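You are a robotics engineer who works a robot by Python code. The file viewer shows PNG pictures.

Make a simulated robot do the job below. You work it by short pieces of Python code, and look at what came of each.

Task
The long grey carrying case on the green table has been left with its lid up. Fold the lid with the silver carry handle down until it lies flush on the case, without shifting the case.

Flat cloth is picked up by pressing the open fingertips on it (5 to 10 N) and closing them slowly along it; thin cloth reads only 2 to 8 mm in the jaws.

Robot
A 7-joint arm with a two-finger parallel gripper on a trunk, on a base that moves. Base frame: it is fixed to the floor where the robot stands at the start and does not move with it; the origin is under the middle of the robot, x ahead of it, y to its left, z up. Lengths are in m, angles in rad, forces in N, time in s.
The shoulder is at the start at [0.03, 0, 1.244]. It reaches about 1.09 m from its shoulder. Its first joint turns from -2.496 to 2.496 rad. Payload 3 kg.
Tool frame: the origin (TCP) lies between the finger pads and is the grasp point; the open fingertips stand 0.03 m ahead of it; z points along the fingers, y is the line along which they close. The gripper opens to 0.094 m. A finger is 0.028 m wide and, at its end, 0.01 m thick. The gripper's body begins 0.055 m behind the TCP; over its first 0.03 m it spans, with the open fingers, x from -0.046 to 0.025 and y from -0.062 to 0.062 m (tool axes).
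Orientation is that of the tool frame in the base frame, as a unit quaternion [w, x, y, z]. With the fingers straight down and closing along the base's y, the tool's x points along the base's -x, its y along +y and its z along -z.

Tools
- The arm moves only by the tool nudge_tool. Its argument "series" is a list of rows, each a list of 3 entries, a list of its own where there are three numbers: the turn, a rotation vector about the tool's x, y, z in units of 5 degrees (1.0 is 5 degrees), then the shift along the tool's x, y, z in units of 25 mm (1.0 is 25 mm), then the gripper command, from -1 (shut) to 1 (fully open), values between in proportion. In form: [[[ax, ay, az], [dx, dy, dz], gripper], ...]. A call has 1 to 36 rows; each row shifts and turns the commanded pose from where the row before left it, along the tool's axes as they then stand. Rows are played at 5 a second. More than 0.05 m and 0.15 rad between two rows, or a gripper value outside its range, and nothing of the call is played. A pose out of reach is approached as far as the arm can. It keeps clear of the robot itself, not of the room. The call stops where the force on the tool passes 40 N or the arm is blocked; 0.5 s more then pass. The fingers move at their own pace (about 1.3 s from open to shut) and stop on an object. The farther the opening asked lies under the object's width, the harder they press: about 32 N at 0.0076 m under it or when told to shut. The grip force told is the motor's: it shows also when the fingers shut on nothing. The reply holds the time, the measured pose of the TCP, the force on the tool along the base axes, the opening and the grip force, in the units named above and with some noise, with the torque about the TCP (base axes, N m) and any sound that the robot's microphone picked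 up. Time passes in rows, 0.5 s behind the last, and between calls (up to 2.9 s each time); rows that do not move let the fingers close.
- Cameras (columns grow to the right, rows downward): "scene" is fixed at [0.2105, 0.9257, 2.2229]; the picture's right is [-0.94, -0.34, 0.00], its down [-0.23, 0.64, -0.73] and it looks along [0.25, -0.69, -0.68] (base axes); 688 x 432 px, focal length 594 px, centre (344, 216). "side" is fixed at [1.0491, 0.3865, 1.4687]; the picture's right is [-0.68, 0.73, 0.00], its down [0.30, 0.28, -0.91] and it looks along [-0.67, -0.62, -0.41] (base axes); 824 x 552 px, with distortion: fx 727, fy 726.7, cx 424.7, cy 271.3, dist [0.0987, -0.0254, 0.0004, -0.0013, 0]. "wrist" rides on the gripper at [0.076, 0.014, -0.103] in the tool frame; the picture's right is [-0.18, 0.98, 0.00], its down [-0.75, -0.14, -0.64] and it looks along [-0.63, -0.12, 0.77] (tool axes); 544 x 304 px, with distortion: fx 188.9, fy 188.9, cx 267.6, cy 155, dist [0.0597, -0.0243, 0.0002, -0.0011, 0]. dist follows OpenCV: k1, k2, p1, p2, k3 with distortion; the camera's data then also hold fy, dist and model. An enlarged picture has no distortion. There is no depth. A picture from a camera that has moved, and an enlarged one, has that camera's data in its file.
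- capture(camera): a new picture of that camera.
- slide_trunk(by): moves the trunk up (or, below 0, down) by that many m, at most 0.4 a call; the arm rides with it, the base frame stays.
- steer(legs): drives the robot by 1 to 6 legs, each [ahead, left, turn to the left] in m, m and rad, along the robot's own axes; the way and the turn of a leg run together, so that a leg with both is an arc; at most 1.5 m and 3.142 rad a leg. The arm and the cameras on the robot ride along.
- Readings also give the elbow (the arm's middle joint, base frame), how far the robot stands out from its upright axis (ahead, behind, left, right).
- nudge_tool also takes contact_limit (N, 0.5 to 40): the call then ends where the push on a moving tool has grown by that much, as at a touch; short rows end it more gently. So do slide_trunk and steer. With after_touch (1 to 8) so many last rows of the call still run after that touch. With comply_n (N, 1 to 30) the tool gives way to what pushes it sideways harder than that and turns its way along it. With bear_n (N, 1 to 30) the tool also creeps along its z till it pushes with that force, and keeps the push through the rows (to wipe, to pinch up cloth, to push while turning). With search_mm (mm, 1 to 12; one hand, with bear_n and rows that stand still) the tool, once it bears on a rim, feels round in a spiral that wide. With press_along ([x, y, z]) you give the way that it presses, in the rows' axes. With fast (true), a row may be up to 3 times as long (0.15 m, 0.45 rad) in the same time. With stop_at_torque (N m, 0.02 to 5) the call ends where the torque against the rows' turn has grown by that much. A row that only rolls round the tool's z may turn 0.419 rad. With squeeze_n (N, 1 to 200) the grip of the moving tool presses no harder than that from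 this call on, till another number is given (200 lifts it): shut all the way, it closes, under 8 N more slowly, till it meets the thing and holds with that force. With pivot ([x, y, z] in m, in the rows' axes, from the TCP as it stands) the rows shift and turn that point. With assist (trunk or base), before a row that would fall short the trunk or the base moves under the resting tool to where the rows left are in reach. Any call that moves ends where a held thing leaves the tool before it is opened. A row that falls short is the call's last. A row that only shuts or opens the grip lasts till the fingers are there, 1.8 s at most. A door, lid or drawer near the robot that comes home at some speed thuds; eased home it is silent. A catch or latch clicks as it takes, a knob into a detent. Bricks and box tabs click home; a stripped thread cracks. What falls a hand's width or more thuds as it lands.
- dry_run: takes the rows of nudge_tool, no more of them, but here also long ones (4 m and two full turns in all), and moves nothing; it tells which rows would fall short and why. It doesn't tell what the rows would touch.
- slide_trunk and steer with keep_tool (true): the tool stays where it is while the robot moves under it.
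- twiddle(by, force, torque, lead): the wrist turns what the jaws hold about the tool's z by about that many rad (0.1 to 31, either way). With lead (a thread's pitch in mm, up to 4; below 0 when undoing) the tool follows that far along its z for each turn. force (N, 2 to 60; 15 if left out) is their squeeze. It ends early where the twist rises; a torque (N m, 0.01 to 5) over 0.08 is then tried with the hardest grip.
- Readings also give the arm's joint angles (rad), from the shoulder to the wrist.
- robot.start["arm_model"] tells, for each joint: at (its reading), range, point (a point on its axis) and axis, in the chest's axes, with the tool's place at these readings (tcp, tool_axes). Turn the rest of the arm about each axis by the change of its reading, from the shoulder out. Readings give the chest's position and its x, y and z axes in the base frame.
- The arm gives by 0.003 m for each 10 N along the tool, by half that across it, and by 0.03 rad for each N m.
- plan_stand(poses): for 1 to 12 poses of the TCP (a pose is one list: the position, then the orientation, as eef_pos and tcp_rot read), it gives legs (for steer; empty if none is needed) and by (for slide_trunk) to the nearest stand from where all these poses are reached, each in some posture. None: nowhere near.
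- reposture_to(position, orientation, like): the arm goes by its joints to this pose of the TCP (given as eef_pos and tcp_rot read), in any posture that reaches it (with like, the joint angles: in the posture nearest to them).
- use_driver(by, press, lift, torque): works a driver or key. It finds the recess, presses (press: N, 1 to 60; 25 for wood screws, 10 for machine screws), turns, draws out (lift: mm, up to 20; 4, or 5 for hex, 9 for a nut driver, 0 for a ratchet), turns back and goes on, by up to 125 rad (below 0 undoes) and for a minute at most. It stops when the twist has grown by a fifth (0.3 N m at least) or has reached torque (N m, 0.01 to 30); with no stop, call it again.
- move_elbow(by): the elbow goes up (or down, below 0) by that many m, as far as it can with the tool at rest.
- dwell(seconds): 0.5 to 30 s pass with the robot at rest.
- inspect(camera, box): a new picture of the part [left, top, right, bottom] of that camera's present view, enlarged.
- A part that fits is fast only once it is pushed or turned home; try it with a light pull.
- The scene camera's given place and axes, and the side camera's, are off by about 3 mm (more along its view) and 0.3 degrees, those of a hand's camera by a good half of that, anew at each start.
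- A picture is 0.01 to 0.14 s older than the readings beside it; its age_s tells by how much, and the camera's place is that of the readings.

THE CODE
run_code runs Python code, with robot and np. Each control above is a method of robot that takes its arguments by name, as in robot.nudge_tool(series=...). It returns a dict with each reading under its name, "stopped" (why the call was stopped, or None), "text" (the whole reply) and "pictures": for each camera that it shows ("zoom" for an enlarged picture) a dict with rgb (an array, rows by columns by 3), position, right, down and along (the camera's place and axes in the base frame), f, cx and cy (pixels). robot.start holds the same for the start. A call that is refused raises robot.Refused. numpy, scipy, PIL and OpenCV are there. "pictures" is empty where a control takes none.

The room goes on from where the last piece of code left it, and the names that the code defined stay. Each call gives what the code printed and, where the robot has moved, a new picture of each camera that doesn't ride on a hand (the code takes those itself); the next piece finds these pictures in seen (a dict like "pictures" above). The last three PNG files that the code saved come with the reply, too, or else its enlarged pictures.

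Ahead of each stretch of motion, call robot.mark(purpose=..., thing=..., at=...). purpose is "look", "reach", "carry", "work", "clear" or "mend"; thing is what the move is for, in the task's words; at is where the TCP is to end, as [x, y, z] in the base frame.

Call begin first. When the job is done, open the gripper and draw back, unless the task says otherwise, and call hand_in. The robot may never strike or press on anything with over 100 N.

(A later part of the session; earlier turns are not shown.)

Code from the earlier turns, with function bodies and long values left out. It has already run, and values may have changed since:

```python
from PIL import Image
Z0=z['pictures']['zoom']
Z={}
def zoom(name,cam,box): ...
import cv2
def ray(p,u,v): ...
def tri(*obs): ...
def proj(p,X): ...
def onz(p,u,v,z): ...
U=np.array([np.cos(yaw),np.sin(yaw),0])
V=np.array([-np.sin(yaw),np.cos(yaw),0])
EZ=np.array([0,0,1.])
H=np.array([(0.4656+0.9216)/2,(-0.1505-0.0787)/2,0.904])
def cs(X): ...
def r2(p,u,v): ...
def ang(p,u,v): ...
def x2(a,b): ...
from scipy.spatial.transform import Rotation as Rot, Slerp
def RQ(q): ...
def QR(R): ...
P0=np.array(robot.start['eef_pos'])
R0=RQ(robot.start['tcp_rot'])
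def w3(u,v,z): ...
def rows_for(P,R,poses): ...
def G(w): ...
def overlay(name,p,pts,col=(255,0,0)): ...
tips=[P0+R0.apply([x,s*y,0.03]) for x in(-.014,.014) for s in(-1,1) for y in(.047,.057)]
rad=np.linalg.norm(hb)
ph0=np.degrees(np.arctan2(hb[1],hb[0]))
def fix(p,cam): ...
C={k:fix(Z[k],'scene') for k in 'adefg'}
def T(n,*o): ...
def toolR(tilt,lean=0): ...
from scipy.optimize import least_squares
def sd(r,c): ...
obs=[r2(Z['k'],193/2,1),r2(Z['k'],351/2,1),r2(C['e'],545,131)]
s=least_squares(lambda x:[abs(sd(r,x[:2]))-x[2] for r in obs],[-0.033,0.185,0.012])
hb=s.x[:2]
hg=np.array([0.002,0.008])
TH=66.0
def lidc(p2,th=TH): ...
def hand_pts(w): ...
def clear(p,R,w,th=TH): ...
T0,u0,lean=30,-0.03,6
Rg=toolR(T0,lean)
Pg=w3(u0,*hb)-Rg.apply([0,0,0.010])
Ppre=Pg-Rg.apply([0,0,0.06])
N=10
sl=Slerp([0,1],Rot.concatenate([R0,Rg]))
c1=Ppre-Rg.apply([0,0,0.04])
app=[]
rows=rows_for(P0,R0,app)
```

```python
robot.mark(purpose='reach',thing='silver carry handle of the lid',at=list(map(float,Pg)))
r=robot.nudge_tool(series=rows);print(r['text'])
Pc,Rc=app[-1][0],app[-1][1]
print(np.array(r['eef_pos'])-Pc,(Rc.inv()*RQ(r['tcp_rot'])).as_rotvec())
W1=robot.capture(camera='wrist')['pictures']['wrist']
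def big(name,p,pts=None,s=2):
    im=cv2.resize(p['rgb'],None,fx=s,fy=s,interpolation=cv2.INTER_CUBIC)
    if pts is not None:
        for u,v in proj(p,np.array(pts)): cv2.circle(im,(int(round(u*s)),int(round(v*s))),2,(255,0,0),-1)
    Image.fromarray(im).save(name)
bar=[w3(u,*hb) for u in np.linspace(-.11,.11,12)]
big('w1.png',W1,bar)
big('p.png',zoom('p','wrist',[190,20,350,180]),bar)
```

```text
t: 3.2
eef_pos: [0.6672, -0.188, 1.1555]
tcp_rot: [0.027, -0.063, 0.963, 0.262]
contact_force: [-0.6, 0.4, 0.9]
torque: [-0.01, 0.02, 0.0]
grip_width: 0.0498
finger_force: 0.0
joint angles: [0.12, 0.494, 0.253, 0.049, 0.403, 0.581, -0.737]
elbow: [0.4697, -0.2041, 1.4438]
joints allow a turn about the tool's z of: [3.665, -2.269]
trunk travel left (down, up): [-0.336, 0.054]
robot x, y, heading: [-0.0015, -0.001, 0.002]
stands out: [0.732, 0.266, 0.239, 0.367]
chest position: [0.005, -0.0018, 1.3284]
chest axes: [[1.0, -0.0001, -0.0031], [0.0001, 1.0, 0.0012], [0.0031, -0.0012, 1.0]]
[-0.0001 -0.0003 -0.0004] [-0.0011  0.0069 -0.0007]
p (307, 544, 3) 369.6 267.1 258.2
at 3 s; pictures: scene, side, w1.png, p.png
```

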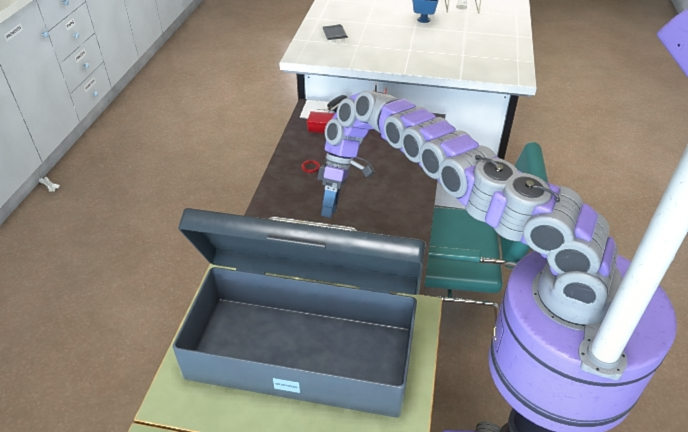

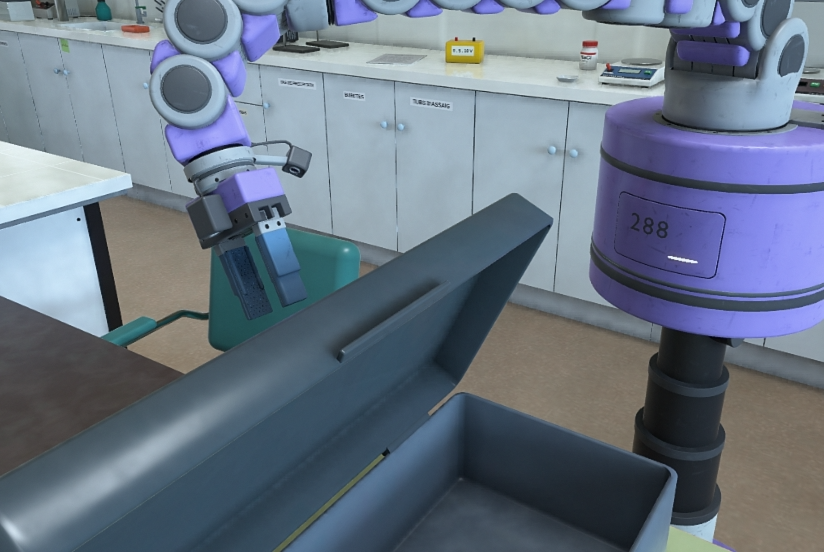

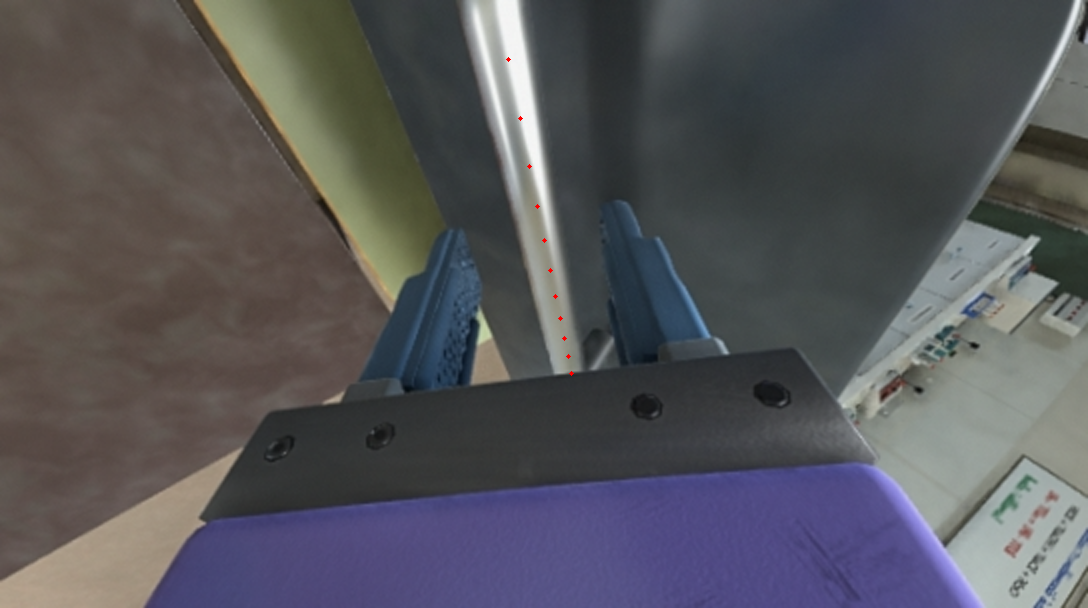

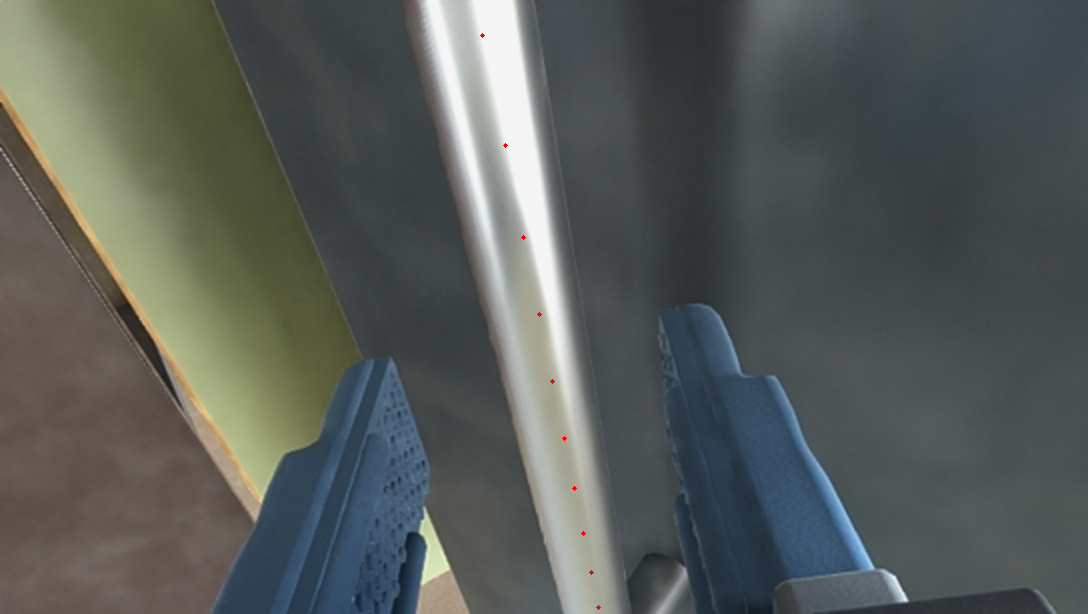

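```python
obs=[r2(Z['k'],193/2,1),r2(Z['k'],351/2,1),r2(Z['p'],403/2,1),r2(Z['p'],533/2,1),r2(Z['p'],562/2,305),r2(Z['p'],628/2,305)]
s=least_squares(lambda x:[abs(sd(r,x[:2]))-x[2] for r in obs],[-0.033,0.185,0.012]);print(s.x,s.fun)
bt=x2(r2(Z['l'],355/2,236/2),r2(Z['p'],360/2,358/2));print('back top edge',bt,lidc(bt))
ft=x2(r2(Z['l'],660/2,280/2),r2(W1,968/2,218/2));print('front top edge',ft,lidc(ft))
pf=x2(r2(Z['k'],700/2,352/2),r2(Z['p'],668/2,560/2));print('foot',pf,lidc(pf))
```

```text
[-0.0337  0.1896  0.0118] [ 0.      0.      0.0001 -0.0001 -0.0001  0.0001]
back top edge [-0.0511  0.0327] [[0.0009 0.0586]]
front top edge [0.0801 0.3066] [[0.3046 0.0501]]
foot [0.0139 0.1695] [[0.1524 0.0548]]
at 3 s; pictures: none, as the robot has not moved
```

```python
hb=s.x[:2].copy();hg=np.array([0.001,0.006]);TH=65.3
Pg=w3(u0,*hb)-Rg.apply([0,0,0.010])
poses=[(Pc+(Pg-Pc)*t,Rg,G(w)) for t,w in((.25,.05),(.55,.05),(.8,.046),(.95,.042),(1,.038))]+[(Pg,Rg,-1)]*3
robot.mark(purpose='reach',thing='silver carry handle of the lid',at=list(map(float,Pg)))
r=robot.nudge_tool(series=rows_for(Pc,Rc,poses),squeeze_n=10);print(r['text'])
Pc,Rc=Pg,Rg
print(np.array(r['eef_pos'])-Pc,(Rc.inv()*RQ(r['tcp_rot'])).as_rotvec())
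W2=robot.capture(camera='wrist')['pictures']['wrist']
bar=[w3(u,*hb) for u in np.linspace(-.07,.11,10)]
big('w2.png',W2,bar)
```

```text
t: 6.0
eef_pos: [0.6669, -0.1569, 1.1022]
tcp_rot: [0.028, -0.061, 0.962, 0.264]
contact_force: [0.8, 1.4, 2.5]
mean force: [0.33, 1.1, 2.37]
torque: [-0.01, 0.0, -0.02]
grip_width: 0.0248
finger_force: 9.2
joint angles: [0.101, 0.501, 0.243, 0.086, 0.424, 0.525, -0.766]
elbow: [0.4763, -0.1874, 1.4147]
joints allow a turn about the tool's z of: [3.665, -2.269]
trunk travel left (down, up): [-0.336, 0.054]
robot x, y, heading: [-0.0015, -0.001, 0.002]
stands out: [0.732, 0.266, 0.239, 0.339]
chest position: [0.0035, -0.002, 1.3286]
chest axes: [[1.0, 0.0, -0.003], [0.0, 1.0, 0.0006], [0.003, -0.0006, 1.0]]
[-0.002   0.0007 -0.0001] [-0.0052  0.0036  0.0027]
at 6 s; pictures: scene, side, w2.png
```

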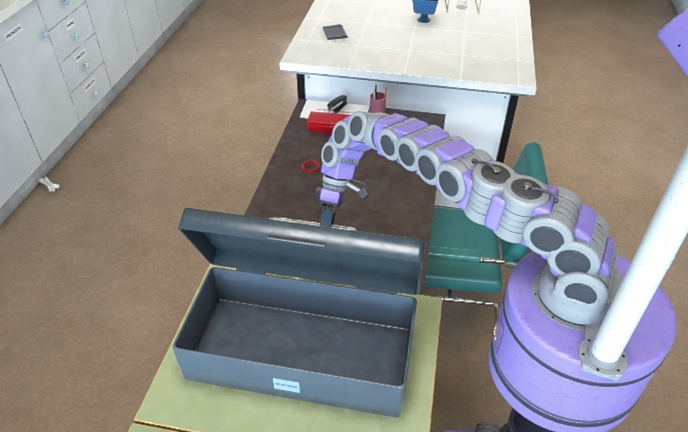

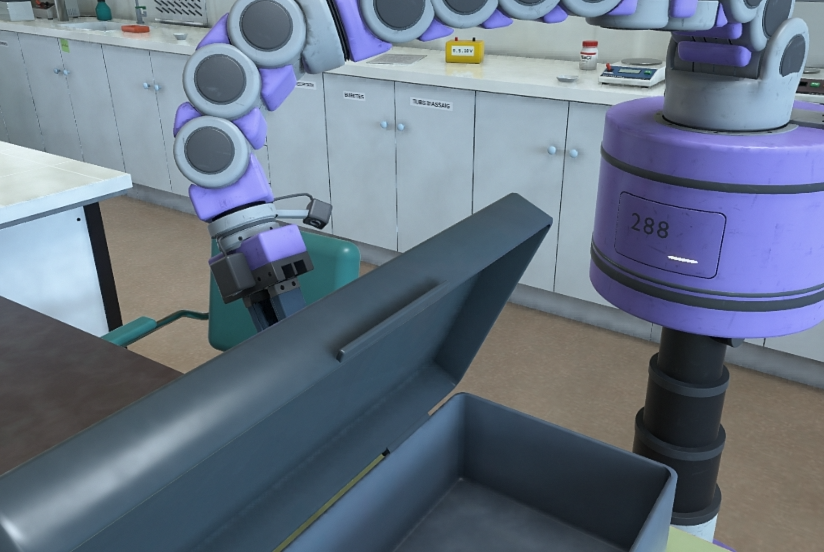

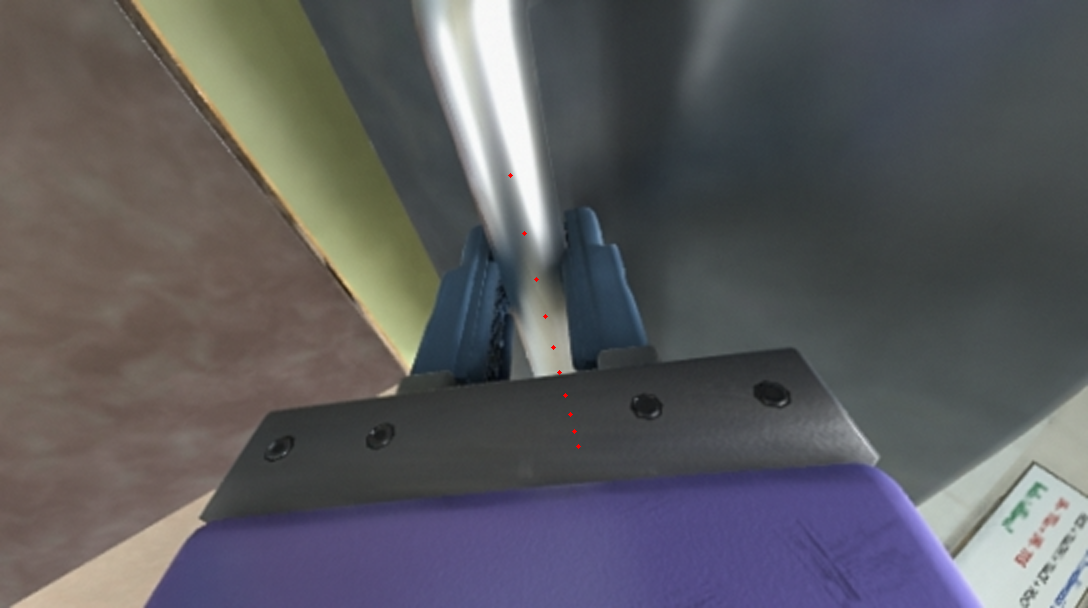

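```python
HP=w3(0,*hg)
def arc(d,P=None,R=None):
    P=Pg if P is None else P;R=Rg if R is None else R
    Q=Rot.from_rotvec(-U*np.radians(d));return HP+Q.apply(P-HP),Q*R
def rep(r,d):
    F=np.array(r.get('mean force',r['contact_force']));ph=np.arctan2(*(hb-hg)[::-1])-np.radians(d)
    er=np.cos(ph)*V+np.sin(ph)*EZ;et=np.sin(ph)*V-np.cos(ph)*EZ
    e=np.array(r['eef_pos'])-arc(d)[0]
    print('F axial/radial/tang',F@U,F@er,F@et,'err',np.array([e@U,e@er,e@et]),(arc(d)[1].inv()*RQ(r['tcp_rot'])).as_rotvec())
ds=[1,3,5.5,8.5,11.5,14.5,17.5,20.5,23.5,26,28]
poses=[(*arc(d),-1) for d in ds]
print(cs(arc(TH)[0]))
chk=robot.dry_run(series=rows_for(Pc,Rc,[(*arc(d),-1) for d in np.linspace(3,68,20)]))['text'];print(chk)
assert 'every row' in chk
robot.mark(purpose='work',thing='lid of the grey carrying case',at=list(map(float,arc(TH)[0])))
r=robot.nudge_tool(series=rows_for(Pc,Rc,poses));print(r['text']);rep(r,ds[-1])
Pc,Rc=arc(ds[-1])
W3=robot.capture(camera='wrist')['pictures']['wrist'];big('w3.png',W3)
```

```text
[-0.031   0.1591  0.1224]
every row is in reach
t: 8.6
eef_pos: [0.6521, -0.0637, 1.1003]
tcp_rot: [0.049, -0.08, 0.995, 0.023]
contact_force: [-3.8, -1.7, 2.8]
torque: [-0.08, 0.07, 0.08]
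grip_width: 0.0241
finger_force: 9.5
joint angles: [0.059, 0.372, 0.061, 0.298, 0.021, 0.248, -0.346]
elbow: [0.4802, -0.0613, 1.5018]
joints allow a turn about the tool's z of: [3.316, -2.618]
trunk travel left (down, up): [-0.336, 0.054]
robot x, y, heading: [-0.0016, -0.001, 0.002]
stands out: [0.695, 0.266, 0.239, 0.239]
chest position: [0.0015, -0.0006, 1.3296]
chest axes: [[1.0, 0.0, -0.0021], [0.0, 1.0, 0.0002], [0.0021, -0.0002, 1.0]]
F axial/radial/tang -4.018170283283247 2.3496577966287244 -1.8717413852563283 err [-0.002   0.002  -0.0001] [-0.0037  0.0034 -0.0059]
at 9 s; pictures: scene, side, w3.png
```

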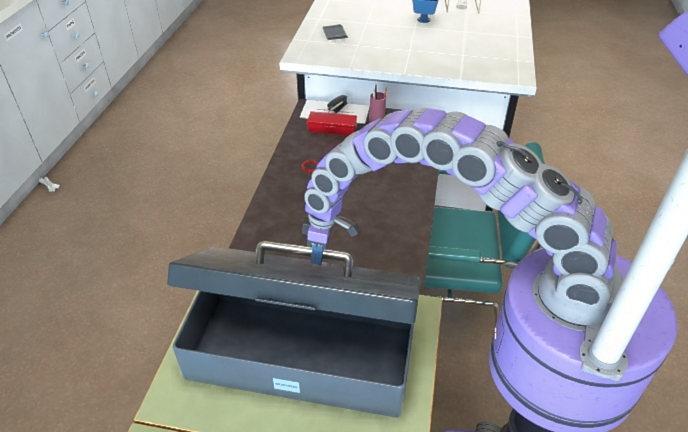

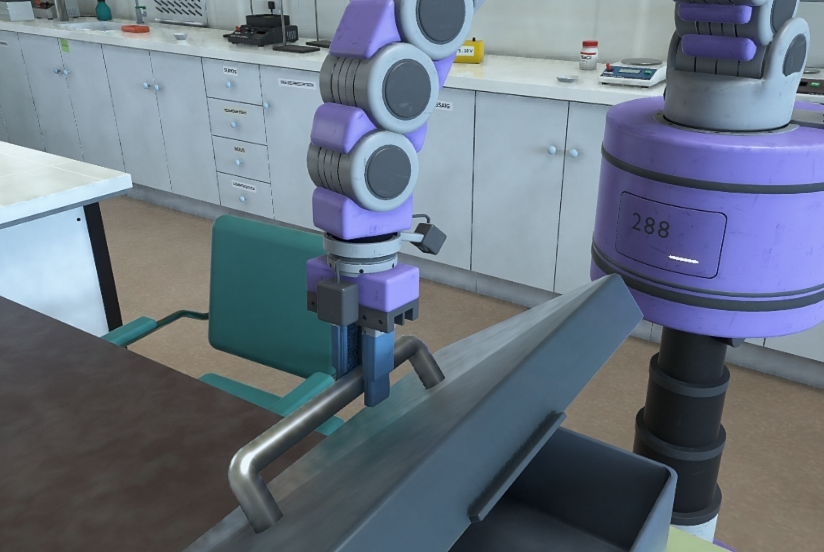

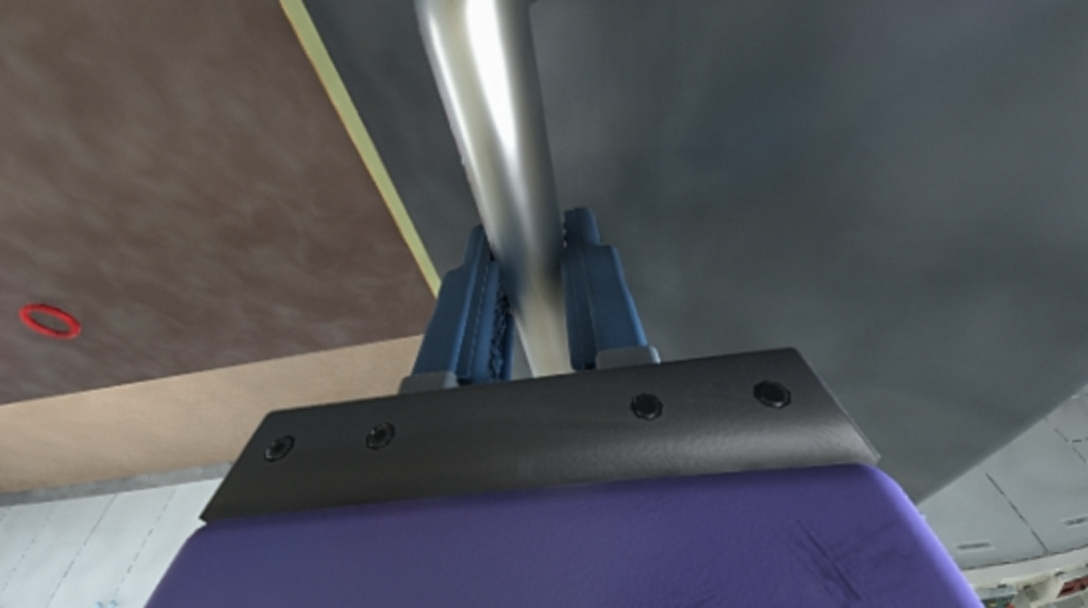

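```python
def er_(d):
    ph=np.arctan2(*(hb-hg)[::-1])-np.radians(d);return np.cos(ph)*V+np.sin(ph)*EZ
def arc2(d):
    p,R=arc(d);return p-U*0.001*min(1,(d-28)/5)+er_(d)*0.0012*min(1,(d-28)/30),R
ds=[29.5,32,35,38,41,44,47,50,53,55.5,58,59.5,60.5]
poses=[(*arc2(d),-1) for d in ds]
r=robot.nudge_tool(series=rows_for(Pc,Rc,poses));print(r['text']);rep(r,ds[-1])
Pc,Rc=arc2(ds[-1])
zoom('c2','side',[360,340,700,552]);zoom('f2','scene',[340,340,460,430]);zoom('g2','scene',[140,310,260,400])
```

```text
t: 11.7
eef_pos: [0.6358, 0.0309, 1.0385]
tcp_rot: [0.068, -0.091, 0.959, -0.259]
contact_force: [-1.2, -3.2, -1.7]
torque: [-0.09, 0.1, -0.06]
grip_width: 0.0239
finger_force: 8.9
joint angles: [0.244, 0.429, -0.429, 0.258, -0.408, 0.3, 0.677]
elbow: [0.4558, 0.1131, 1.4213]
joints allow a turn about the tool's z of: [2.269, -3.665]
trunk travel left (down, up): [-0.336, 0.054]
robot x, y, heading: [-0.0015, -0.001, 0.002]
stands out: [0.673, 0.266, 0.239, 0.239]
chest position: [0.0041, 0.0016, 1.3282]
chest axes: [[1.0, 0.0, -0.0031], [0.0, 1.0, -0.0004], [0.0031, 0.0004, 1.0]]
F axial/radial/tang -1.683123029932044 -3.3691354254291963 -0.6213077749637496 err [-0.0034  0.0025  0.0031] [ 0.0015  0.0045 -0.0058]
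c2 (549, 824, 3) 1780.8 158.0 -131.4
f2 (432, 688, 3) 2848.6 75.2 -595.2
g2 (432, 688, 3) 2848.6 1035.2 -451.2
at 12 s; pictures: scene, side, c2.png, f2.png, g2.png
```

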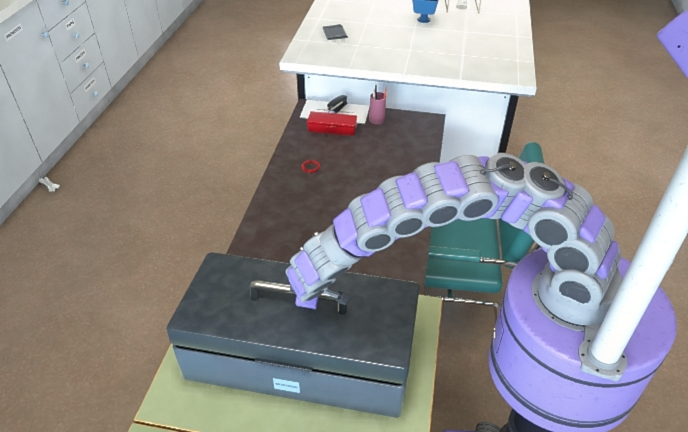

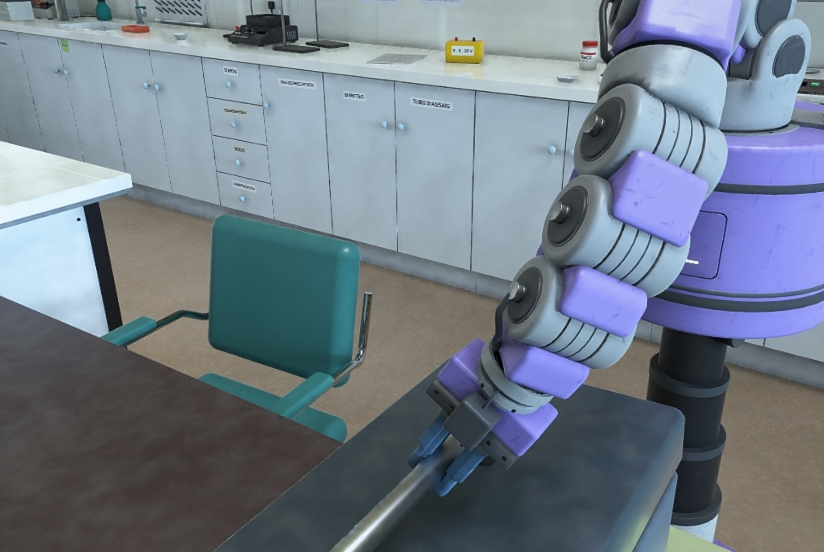

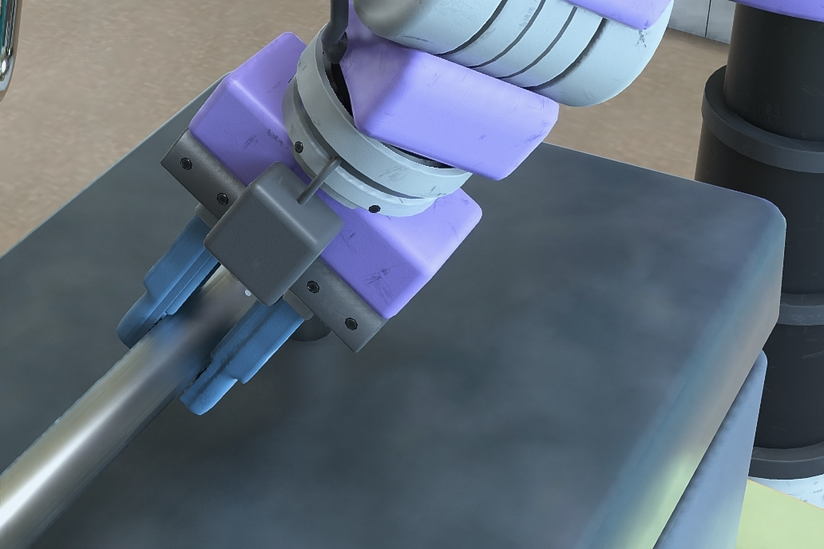

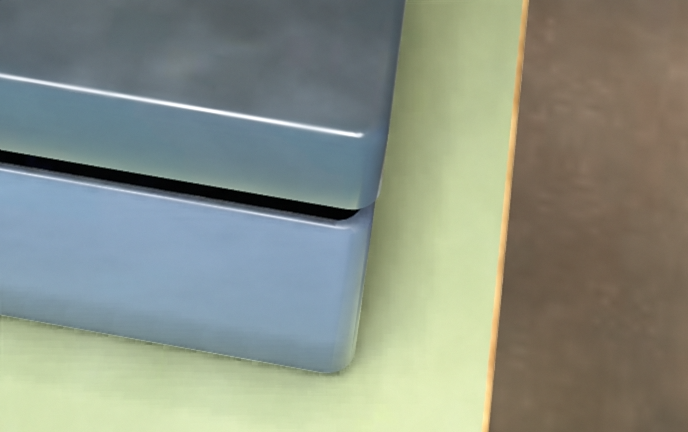

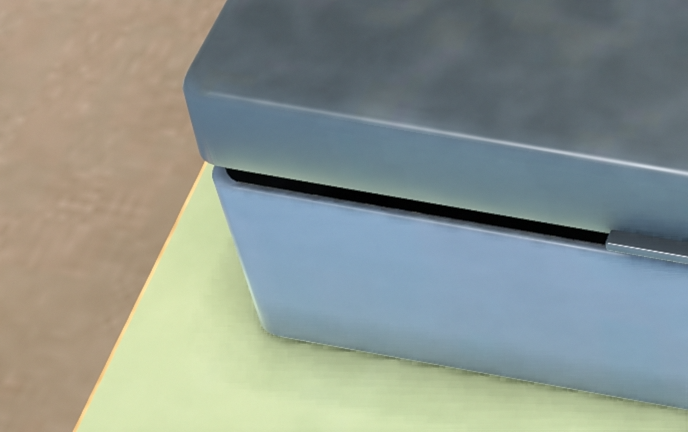

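```python
def arc3(d):
    p,R=arc2(d);return p-er_(d)*0.0015*min(1,(d-60.5)/3),R
ds=[61.5,62.4,63.2,63.8,64.3,64.7,65.1,65.5,65.9,66.3]
poses=[(*arc3(d),-1) for d in ds]
r=robot.nudge_tool(series=rows_for(Pc,Rc,poses),contact_limit=6);print(r['text'],r['stopped']);rep(r,65)
zoom('c2','side',[560,400,720,552]);zoom('f2','scene',[340,340,460,430]);zoom('g2','scene',[140,310,260,400])
```

```text
t: 12.7
eef_pos: [0.6361, 0.035, 1.0313]
tcp_rot: [0.07, -0.093, 0.957, -0.265]
contact_force: [1.3, 3.5, -10.5]
torque: [0.05, 0.11, 0.13]
grip_width: 0.0239
finger_force: 9.4
joint angles: [0.25, 0.435, -0.438, 0.255, -0.433, 0.302, 0.703]
elbow: [0.4526, 0.1155, 1.4124]
joints allow a turn about the tool's z of: [2.269, -3.665]
trunk travel left (down, up): [-0.336, 0.054]
robot x, y, heading: [-0.0015, -0.0009, 0.002]
stands out: [0.672, 0.266, 0.239, 0.239]
chest position: [0.0071, 0.003, 1.3284]
chest axes: [[1.0, 0.0001, -0.0043], [-0.0001, 1.0, -0.0024], [0.0043, 0.0024, 1.0]]
heard: click
stopped in row 3: the force on the tool changed by as much as was asked; the commanded pose now lies on the row's line, as far along as the tool got stopped in row 3: the force on the tool changed by as much as was asked; the commanded pose now lies on the row's line, as far along as the tool got
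F axial/radial/tang 1.828567943736664 -3.483399626130806 10.42651745885511 err [-0.0025  0.001  -0.0044] [-0.064   0.0001 -0.0016]
c2 (549, 824, 3) 2669.9 -366.3 -464.9
f2 (432, 688, 3) 2848.6 75.2 -595.2
g2 (432, 688, 3) 2848.6 1035.2 -451.2
at 13 s; pictures: scene, side, c2.png, f2.png, g2.png
```

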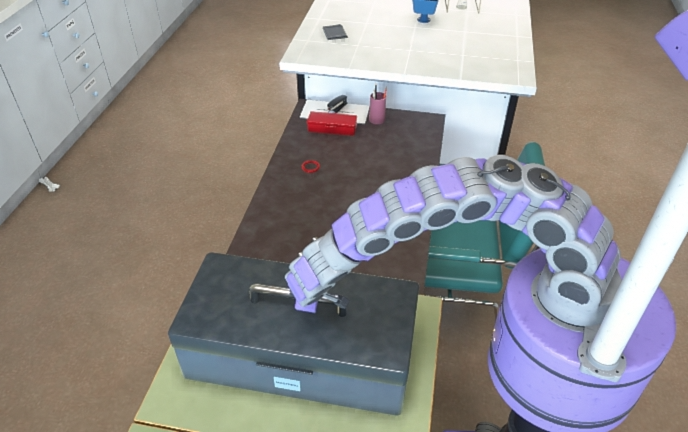

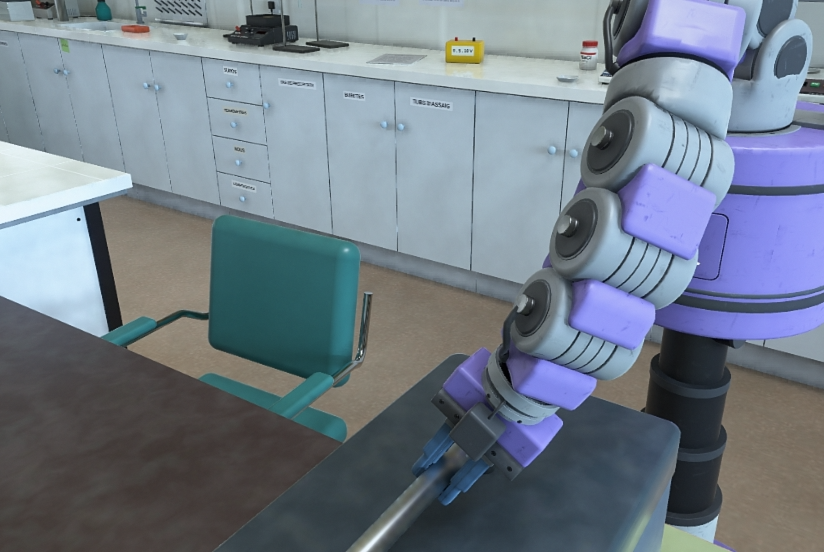

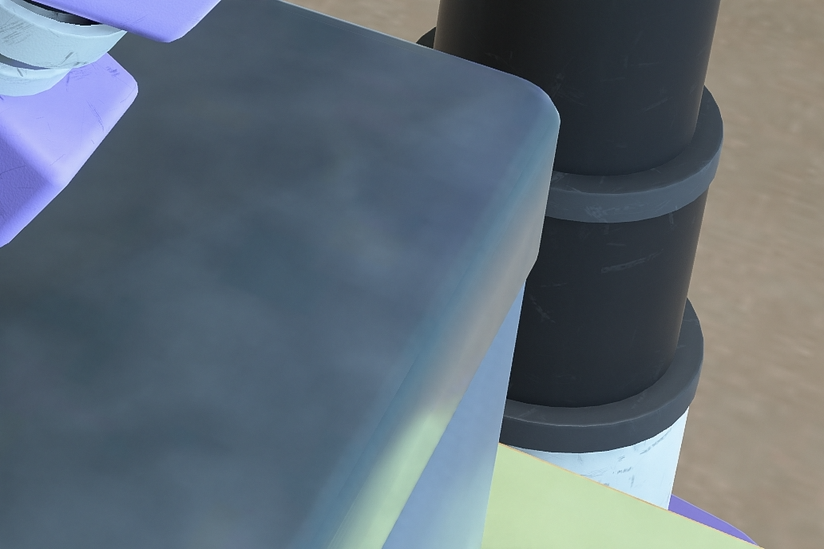

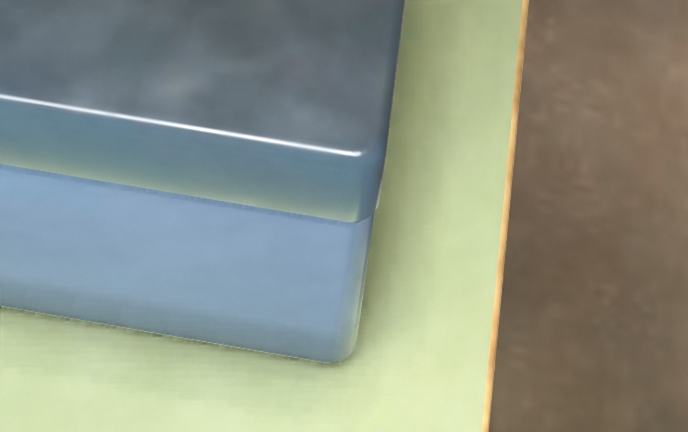

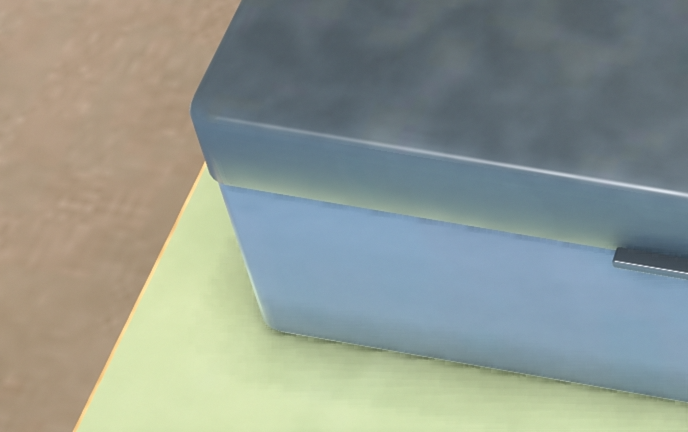

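```python
Plast=np.array(r['eef_pos']);Rlast=RQ(r['tcp_rot'])
zoom('c3','side',[360,340,700,552]);Z['z0']=Z0;zoom('z1','scene',[150,180,450,432])
zoom('a2','scene',[340,220,460,310]);zoom('d2','scene',[165,195,285,285])
def pair(name,items,s=4):
    rows_=[]
    for a,b,(x0,y0,x1,y1) in items:
        ims=[]
        for k in (a,b):
            im=cv2.resize(Z[k]['rgb'][y0:y1,x0:x1],None,fx=s,fy=s,interpolation=cv2.INTER_CUBIC).copy()
            for x in range(0,x1-x0,20):
                for y in range(0,y1-y0,20): cv2.circle(im,(x*s,y*s),1,(255,0,0),-1)
            ims.append(im)
        rows_.append(np.hstack(ims))
    Image.fromarray(np.vstack(rows_)).save(name)
pair('q1.png',[('f','f2',(260,290,400,390)),('g','g2',(220,260,360,360))])
pair('q2.png',[('c','c3',(680,330,820,545))])
W4=robot.capture(camera='wrist')['pictures']['wrist'];big('w4.png',W4)
```

```text
c3 (549, 824, 3) 1780.8 158.0 -131.4
z1 (432, 688, 3) 1017.4 419.4 61.7
a2 (432, 688, 3) 2848.6 75.2 -19.2
d2 (432, 688, 3) 2848.6 915.2 100.8
at 13 s; pictures: q1.png, q2.png, w4.png
```

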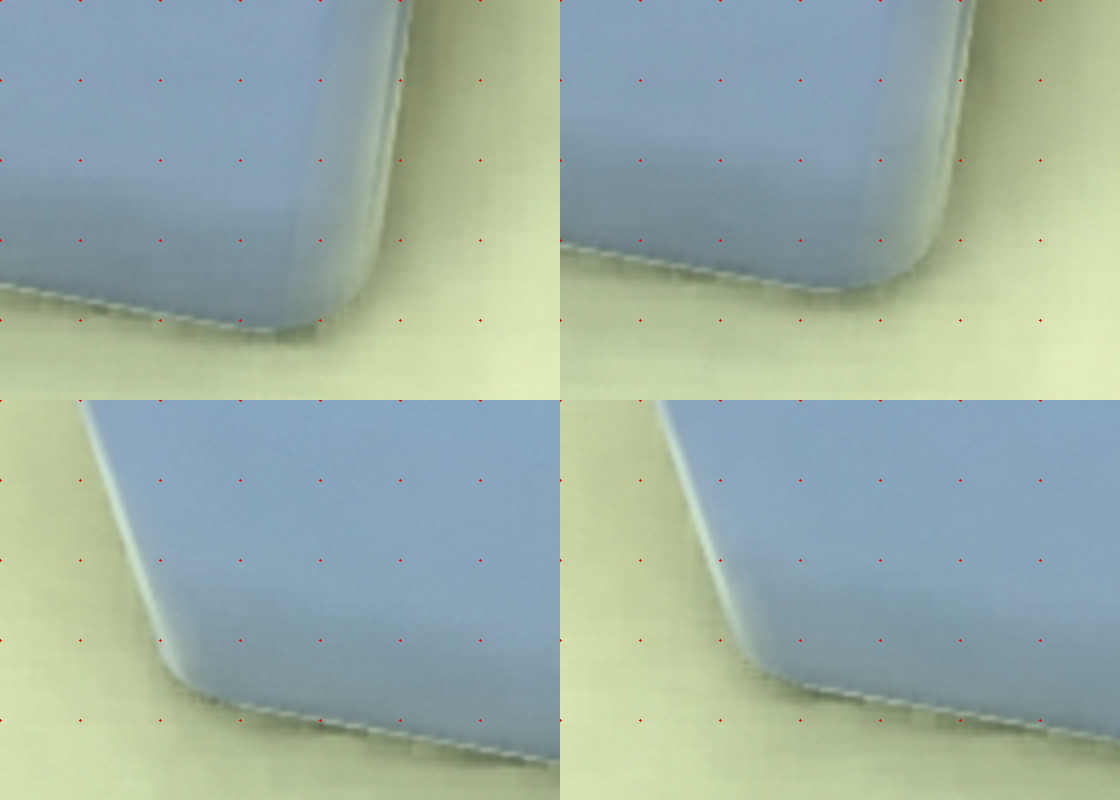

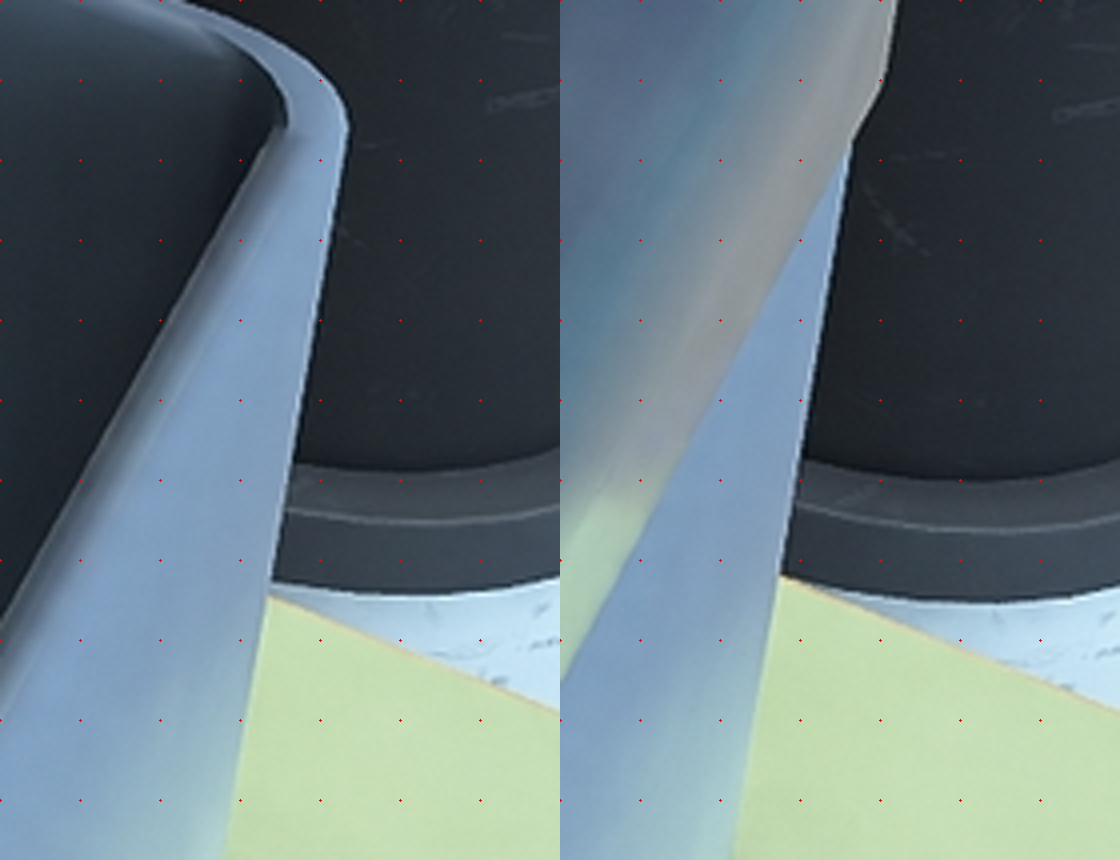

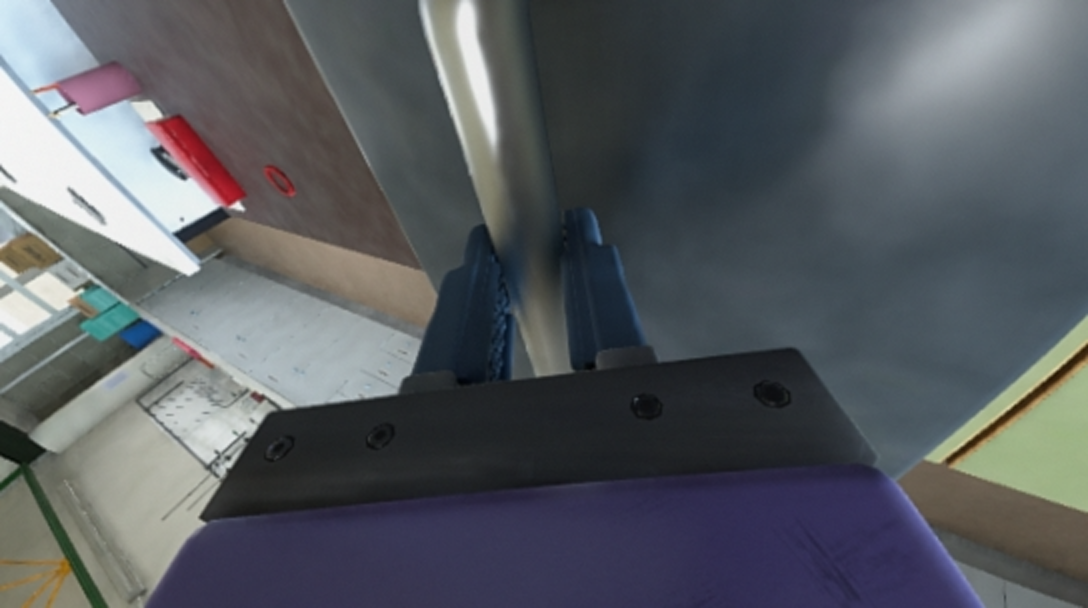

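```python
offs=[(0.0015,0),(0.0035,0),(0.005,-0.0003),(0.0058,-0.001),(0.0058,-0.002)]
poses=[(Plast+a*V+b*EZ,Rlast,-1) for a,b in offs]
robot.mark(purpose='mend',thing='grey carrying case',at=list(map(float,poses[-1][0])))
r=robot.nudge_tool(series=rows_for(Plast,Rlast,poses));print(r['text'],r['stopped'])
print(cs(r['eef_pos'])-cs(Plast))
zoom('c3','side',[360,340,700,552]);zoom('f2','scene',[340,340,460,430]);zoom('g2','scene',[140,310,260,400])
pair('q1.png',[('f','f2',(260,290,400,390)),('g','g2',(220,260,360,360))])
pair('q2.png',[('c','c3',(680,330,820,545))])
```

```text
t: 13.8
eef_pos: [0.6352, 0.0366, 1.0348]
tcp_rot: [0.068, -0.092, 0.955, -0.273]
contact_force: [1.5, -3.3, -8.6]
torque: [0.0, 0.16, 0.25]
grip_width: 0.0238
finger_force: 9.0
joint angles: [0.248, 0.44, -0.443, 0.25, -0.449, 0.314, 0.719]
elbow: [0.4513, 0.1189, 1.4134]
joints allow a turn about the tool's z of: [2.269, -3.665]
trunk travel left (down, up): [-0.336, 0.054]
robot x, y, heading: [-0.0015, -0.0011, 0.002]
stands out: [0.672, 0.266, 0.239, 0.239]
chest position: [0.006, 0.0005, 1.3279]
chest axes: [[1.0, -0.0001, -0.0043], [0.0001, 1.0, -0.0005], [0.0043, 0.0005, 1.0]] None
[-0.0006  0.0017  0.0035]
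c3 (549, 824, 3) 1780.8 158.0 -131.4
f2 (432, 688, 3) 2848.6 75.2 -595.2
g2 (432, 688, 3) 2848.6 1035.2 -451.2
at 14 s; pictures: scene, side, g2.png, q1.png, q2.png
```

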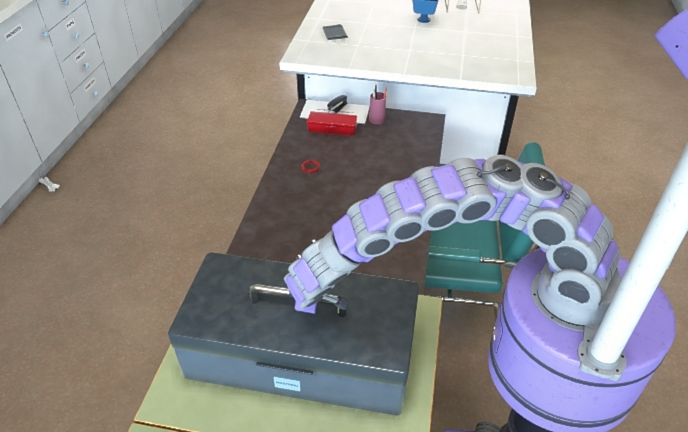

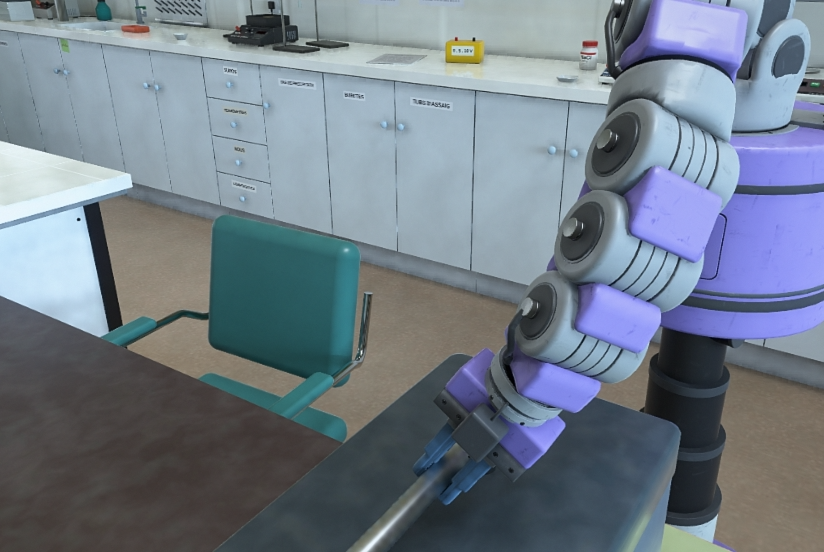

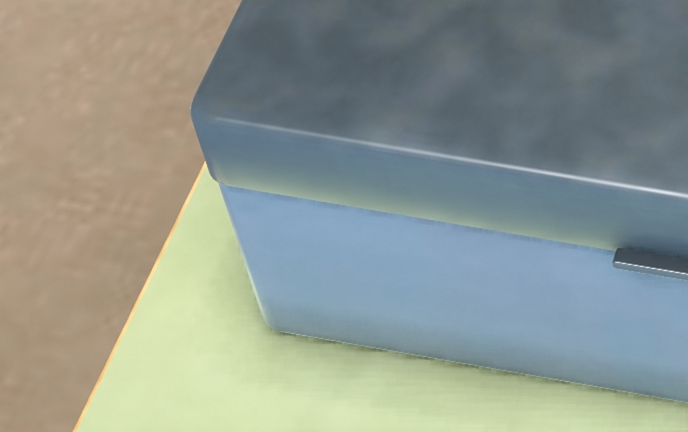

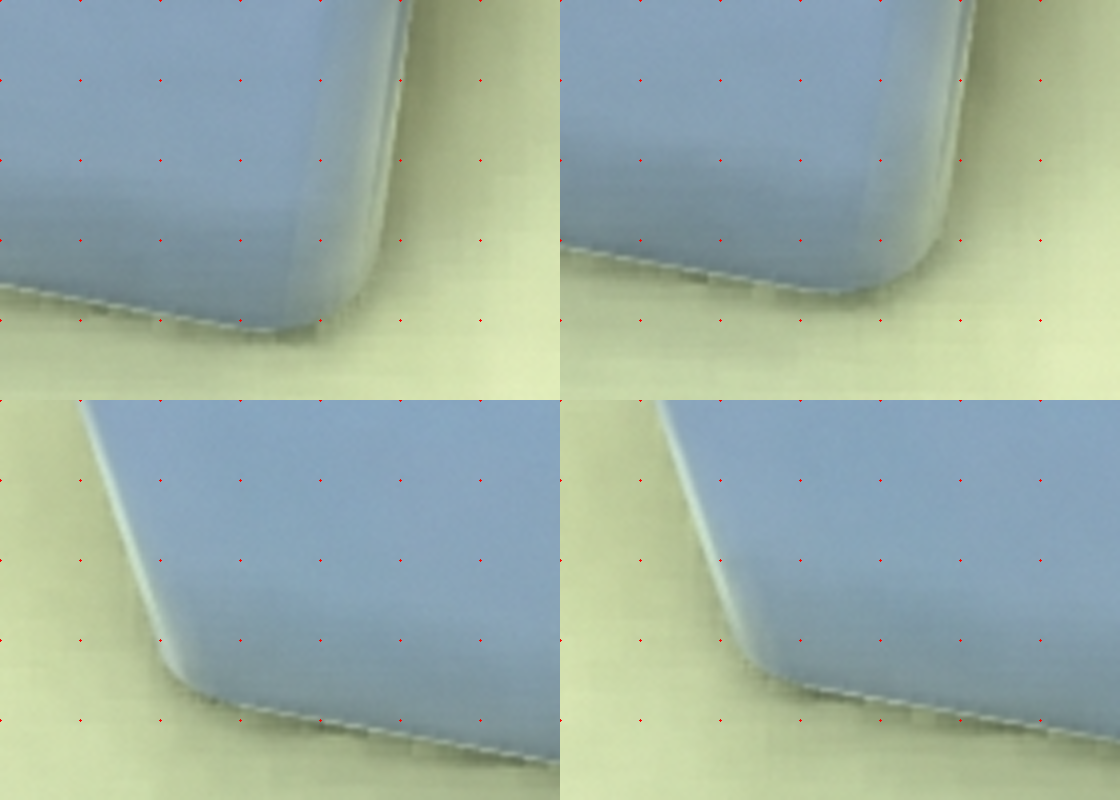

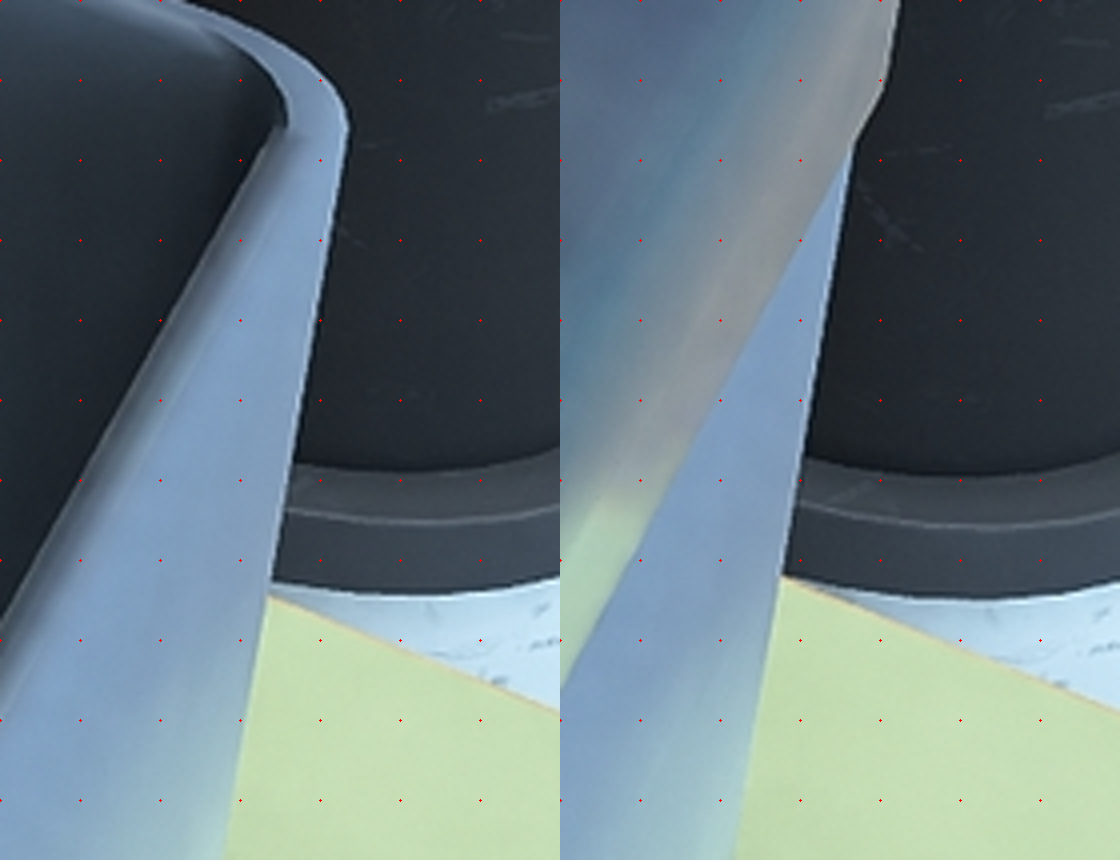

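```python
Plast=np.array(r['eef_pos']);Rlast=RQ(r['tcp_rot'])
offs=[(0.0015,-0.0002),(0.0035,-0.0005),(0.005,-0.0008),(0.006,-0.001)]
poses=[(Plast+a*V+b*EZ+U*a*0.15,Rlast,-1) for a,b in offs]
robot.mark(purpose='mend',thing='grey carrying case',at=list(map(float,poses[-1][0])))
r=robot.nudge_tool(series=rows_for(Plast,Rlast,poses),squeeze_n=18);print(r['text'],r['stopped'])
print(cs(r['eef_pos'])-cs(Plast))
zoom('c3','side',[360,340,700,552]);zoom('f2','scene',[340,340,460,430]);zoom('g2','scene',[140,310,260,400])
pair('q1.png',[('f','f2',(260,290,400,390)),('g','g2',(220,260,360,360))])
pair('q2.png',[('c','c3',(680,330,820,545))])
```

```text
t: 14.9
eef_pos: [0.6343, 0.0413, 1.0326]
tcp_rot: [0.069, -0.091, 0.955, -0.275]
contact_force: [2.2, -5.3, -4.0]
torque: [-0.07, 0.13, 0.0]
grip_width: 0.0238
finger_force: 15.8
joint angles: [0.246, 0.442, -0.447, 0.248, -0.449, 0.318, 0.731]
elbow: [0.4517, 0.119, 1.4103]
joints allow a turn about the tool's z of: [2.269, -3.665]
trunk travel left (down, up): [-0.336, 0.054]
robot x, y, heading: [-0.0015, -0.001, 0.002]
stands out: [0.67, 0.266, 0.239, 0.239]
chest position: [0.0039, 0.0003, 1.3282]
chest axes: [[1.0, -0.0001, -0.0037], [0.0001, 1.0, 0.0003], [0.0037, -0.0003, 1.0]] None
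[-0.0002  0.0048 -0.0022]
c3 (549, 824, 3) 1780.8 158.0 -131.4
f2 (432, 688, 3) 2848.6 75.2 -595.2
g2 (432, 688, 3) 2848.6 1035.2 -451.2
at 15 s; pictures: scene, side, g2.png, q1.png, q2.png
```

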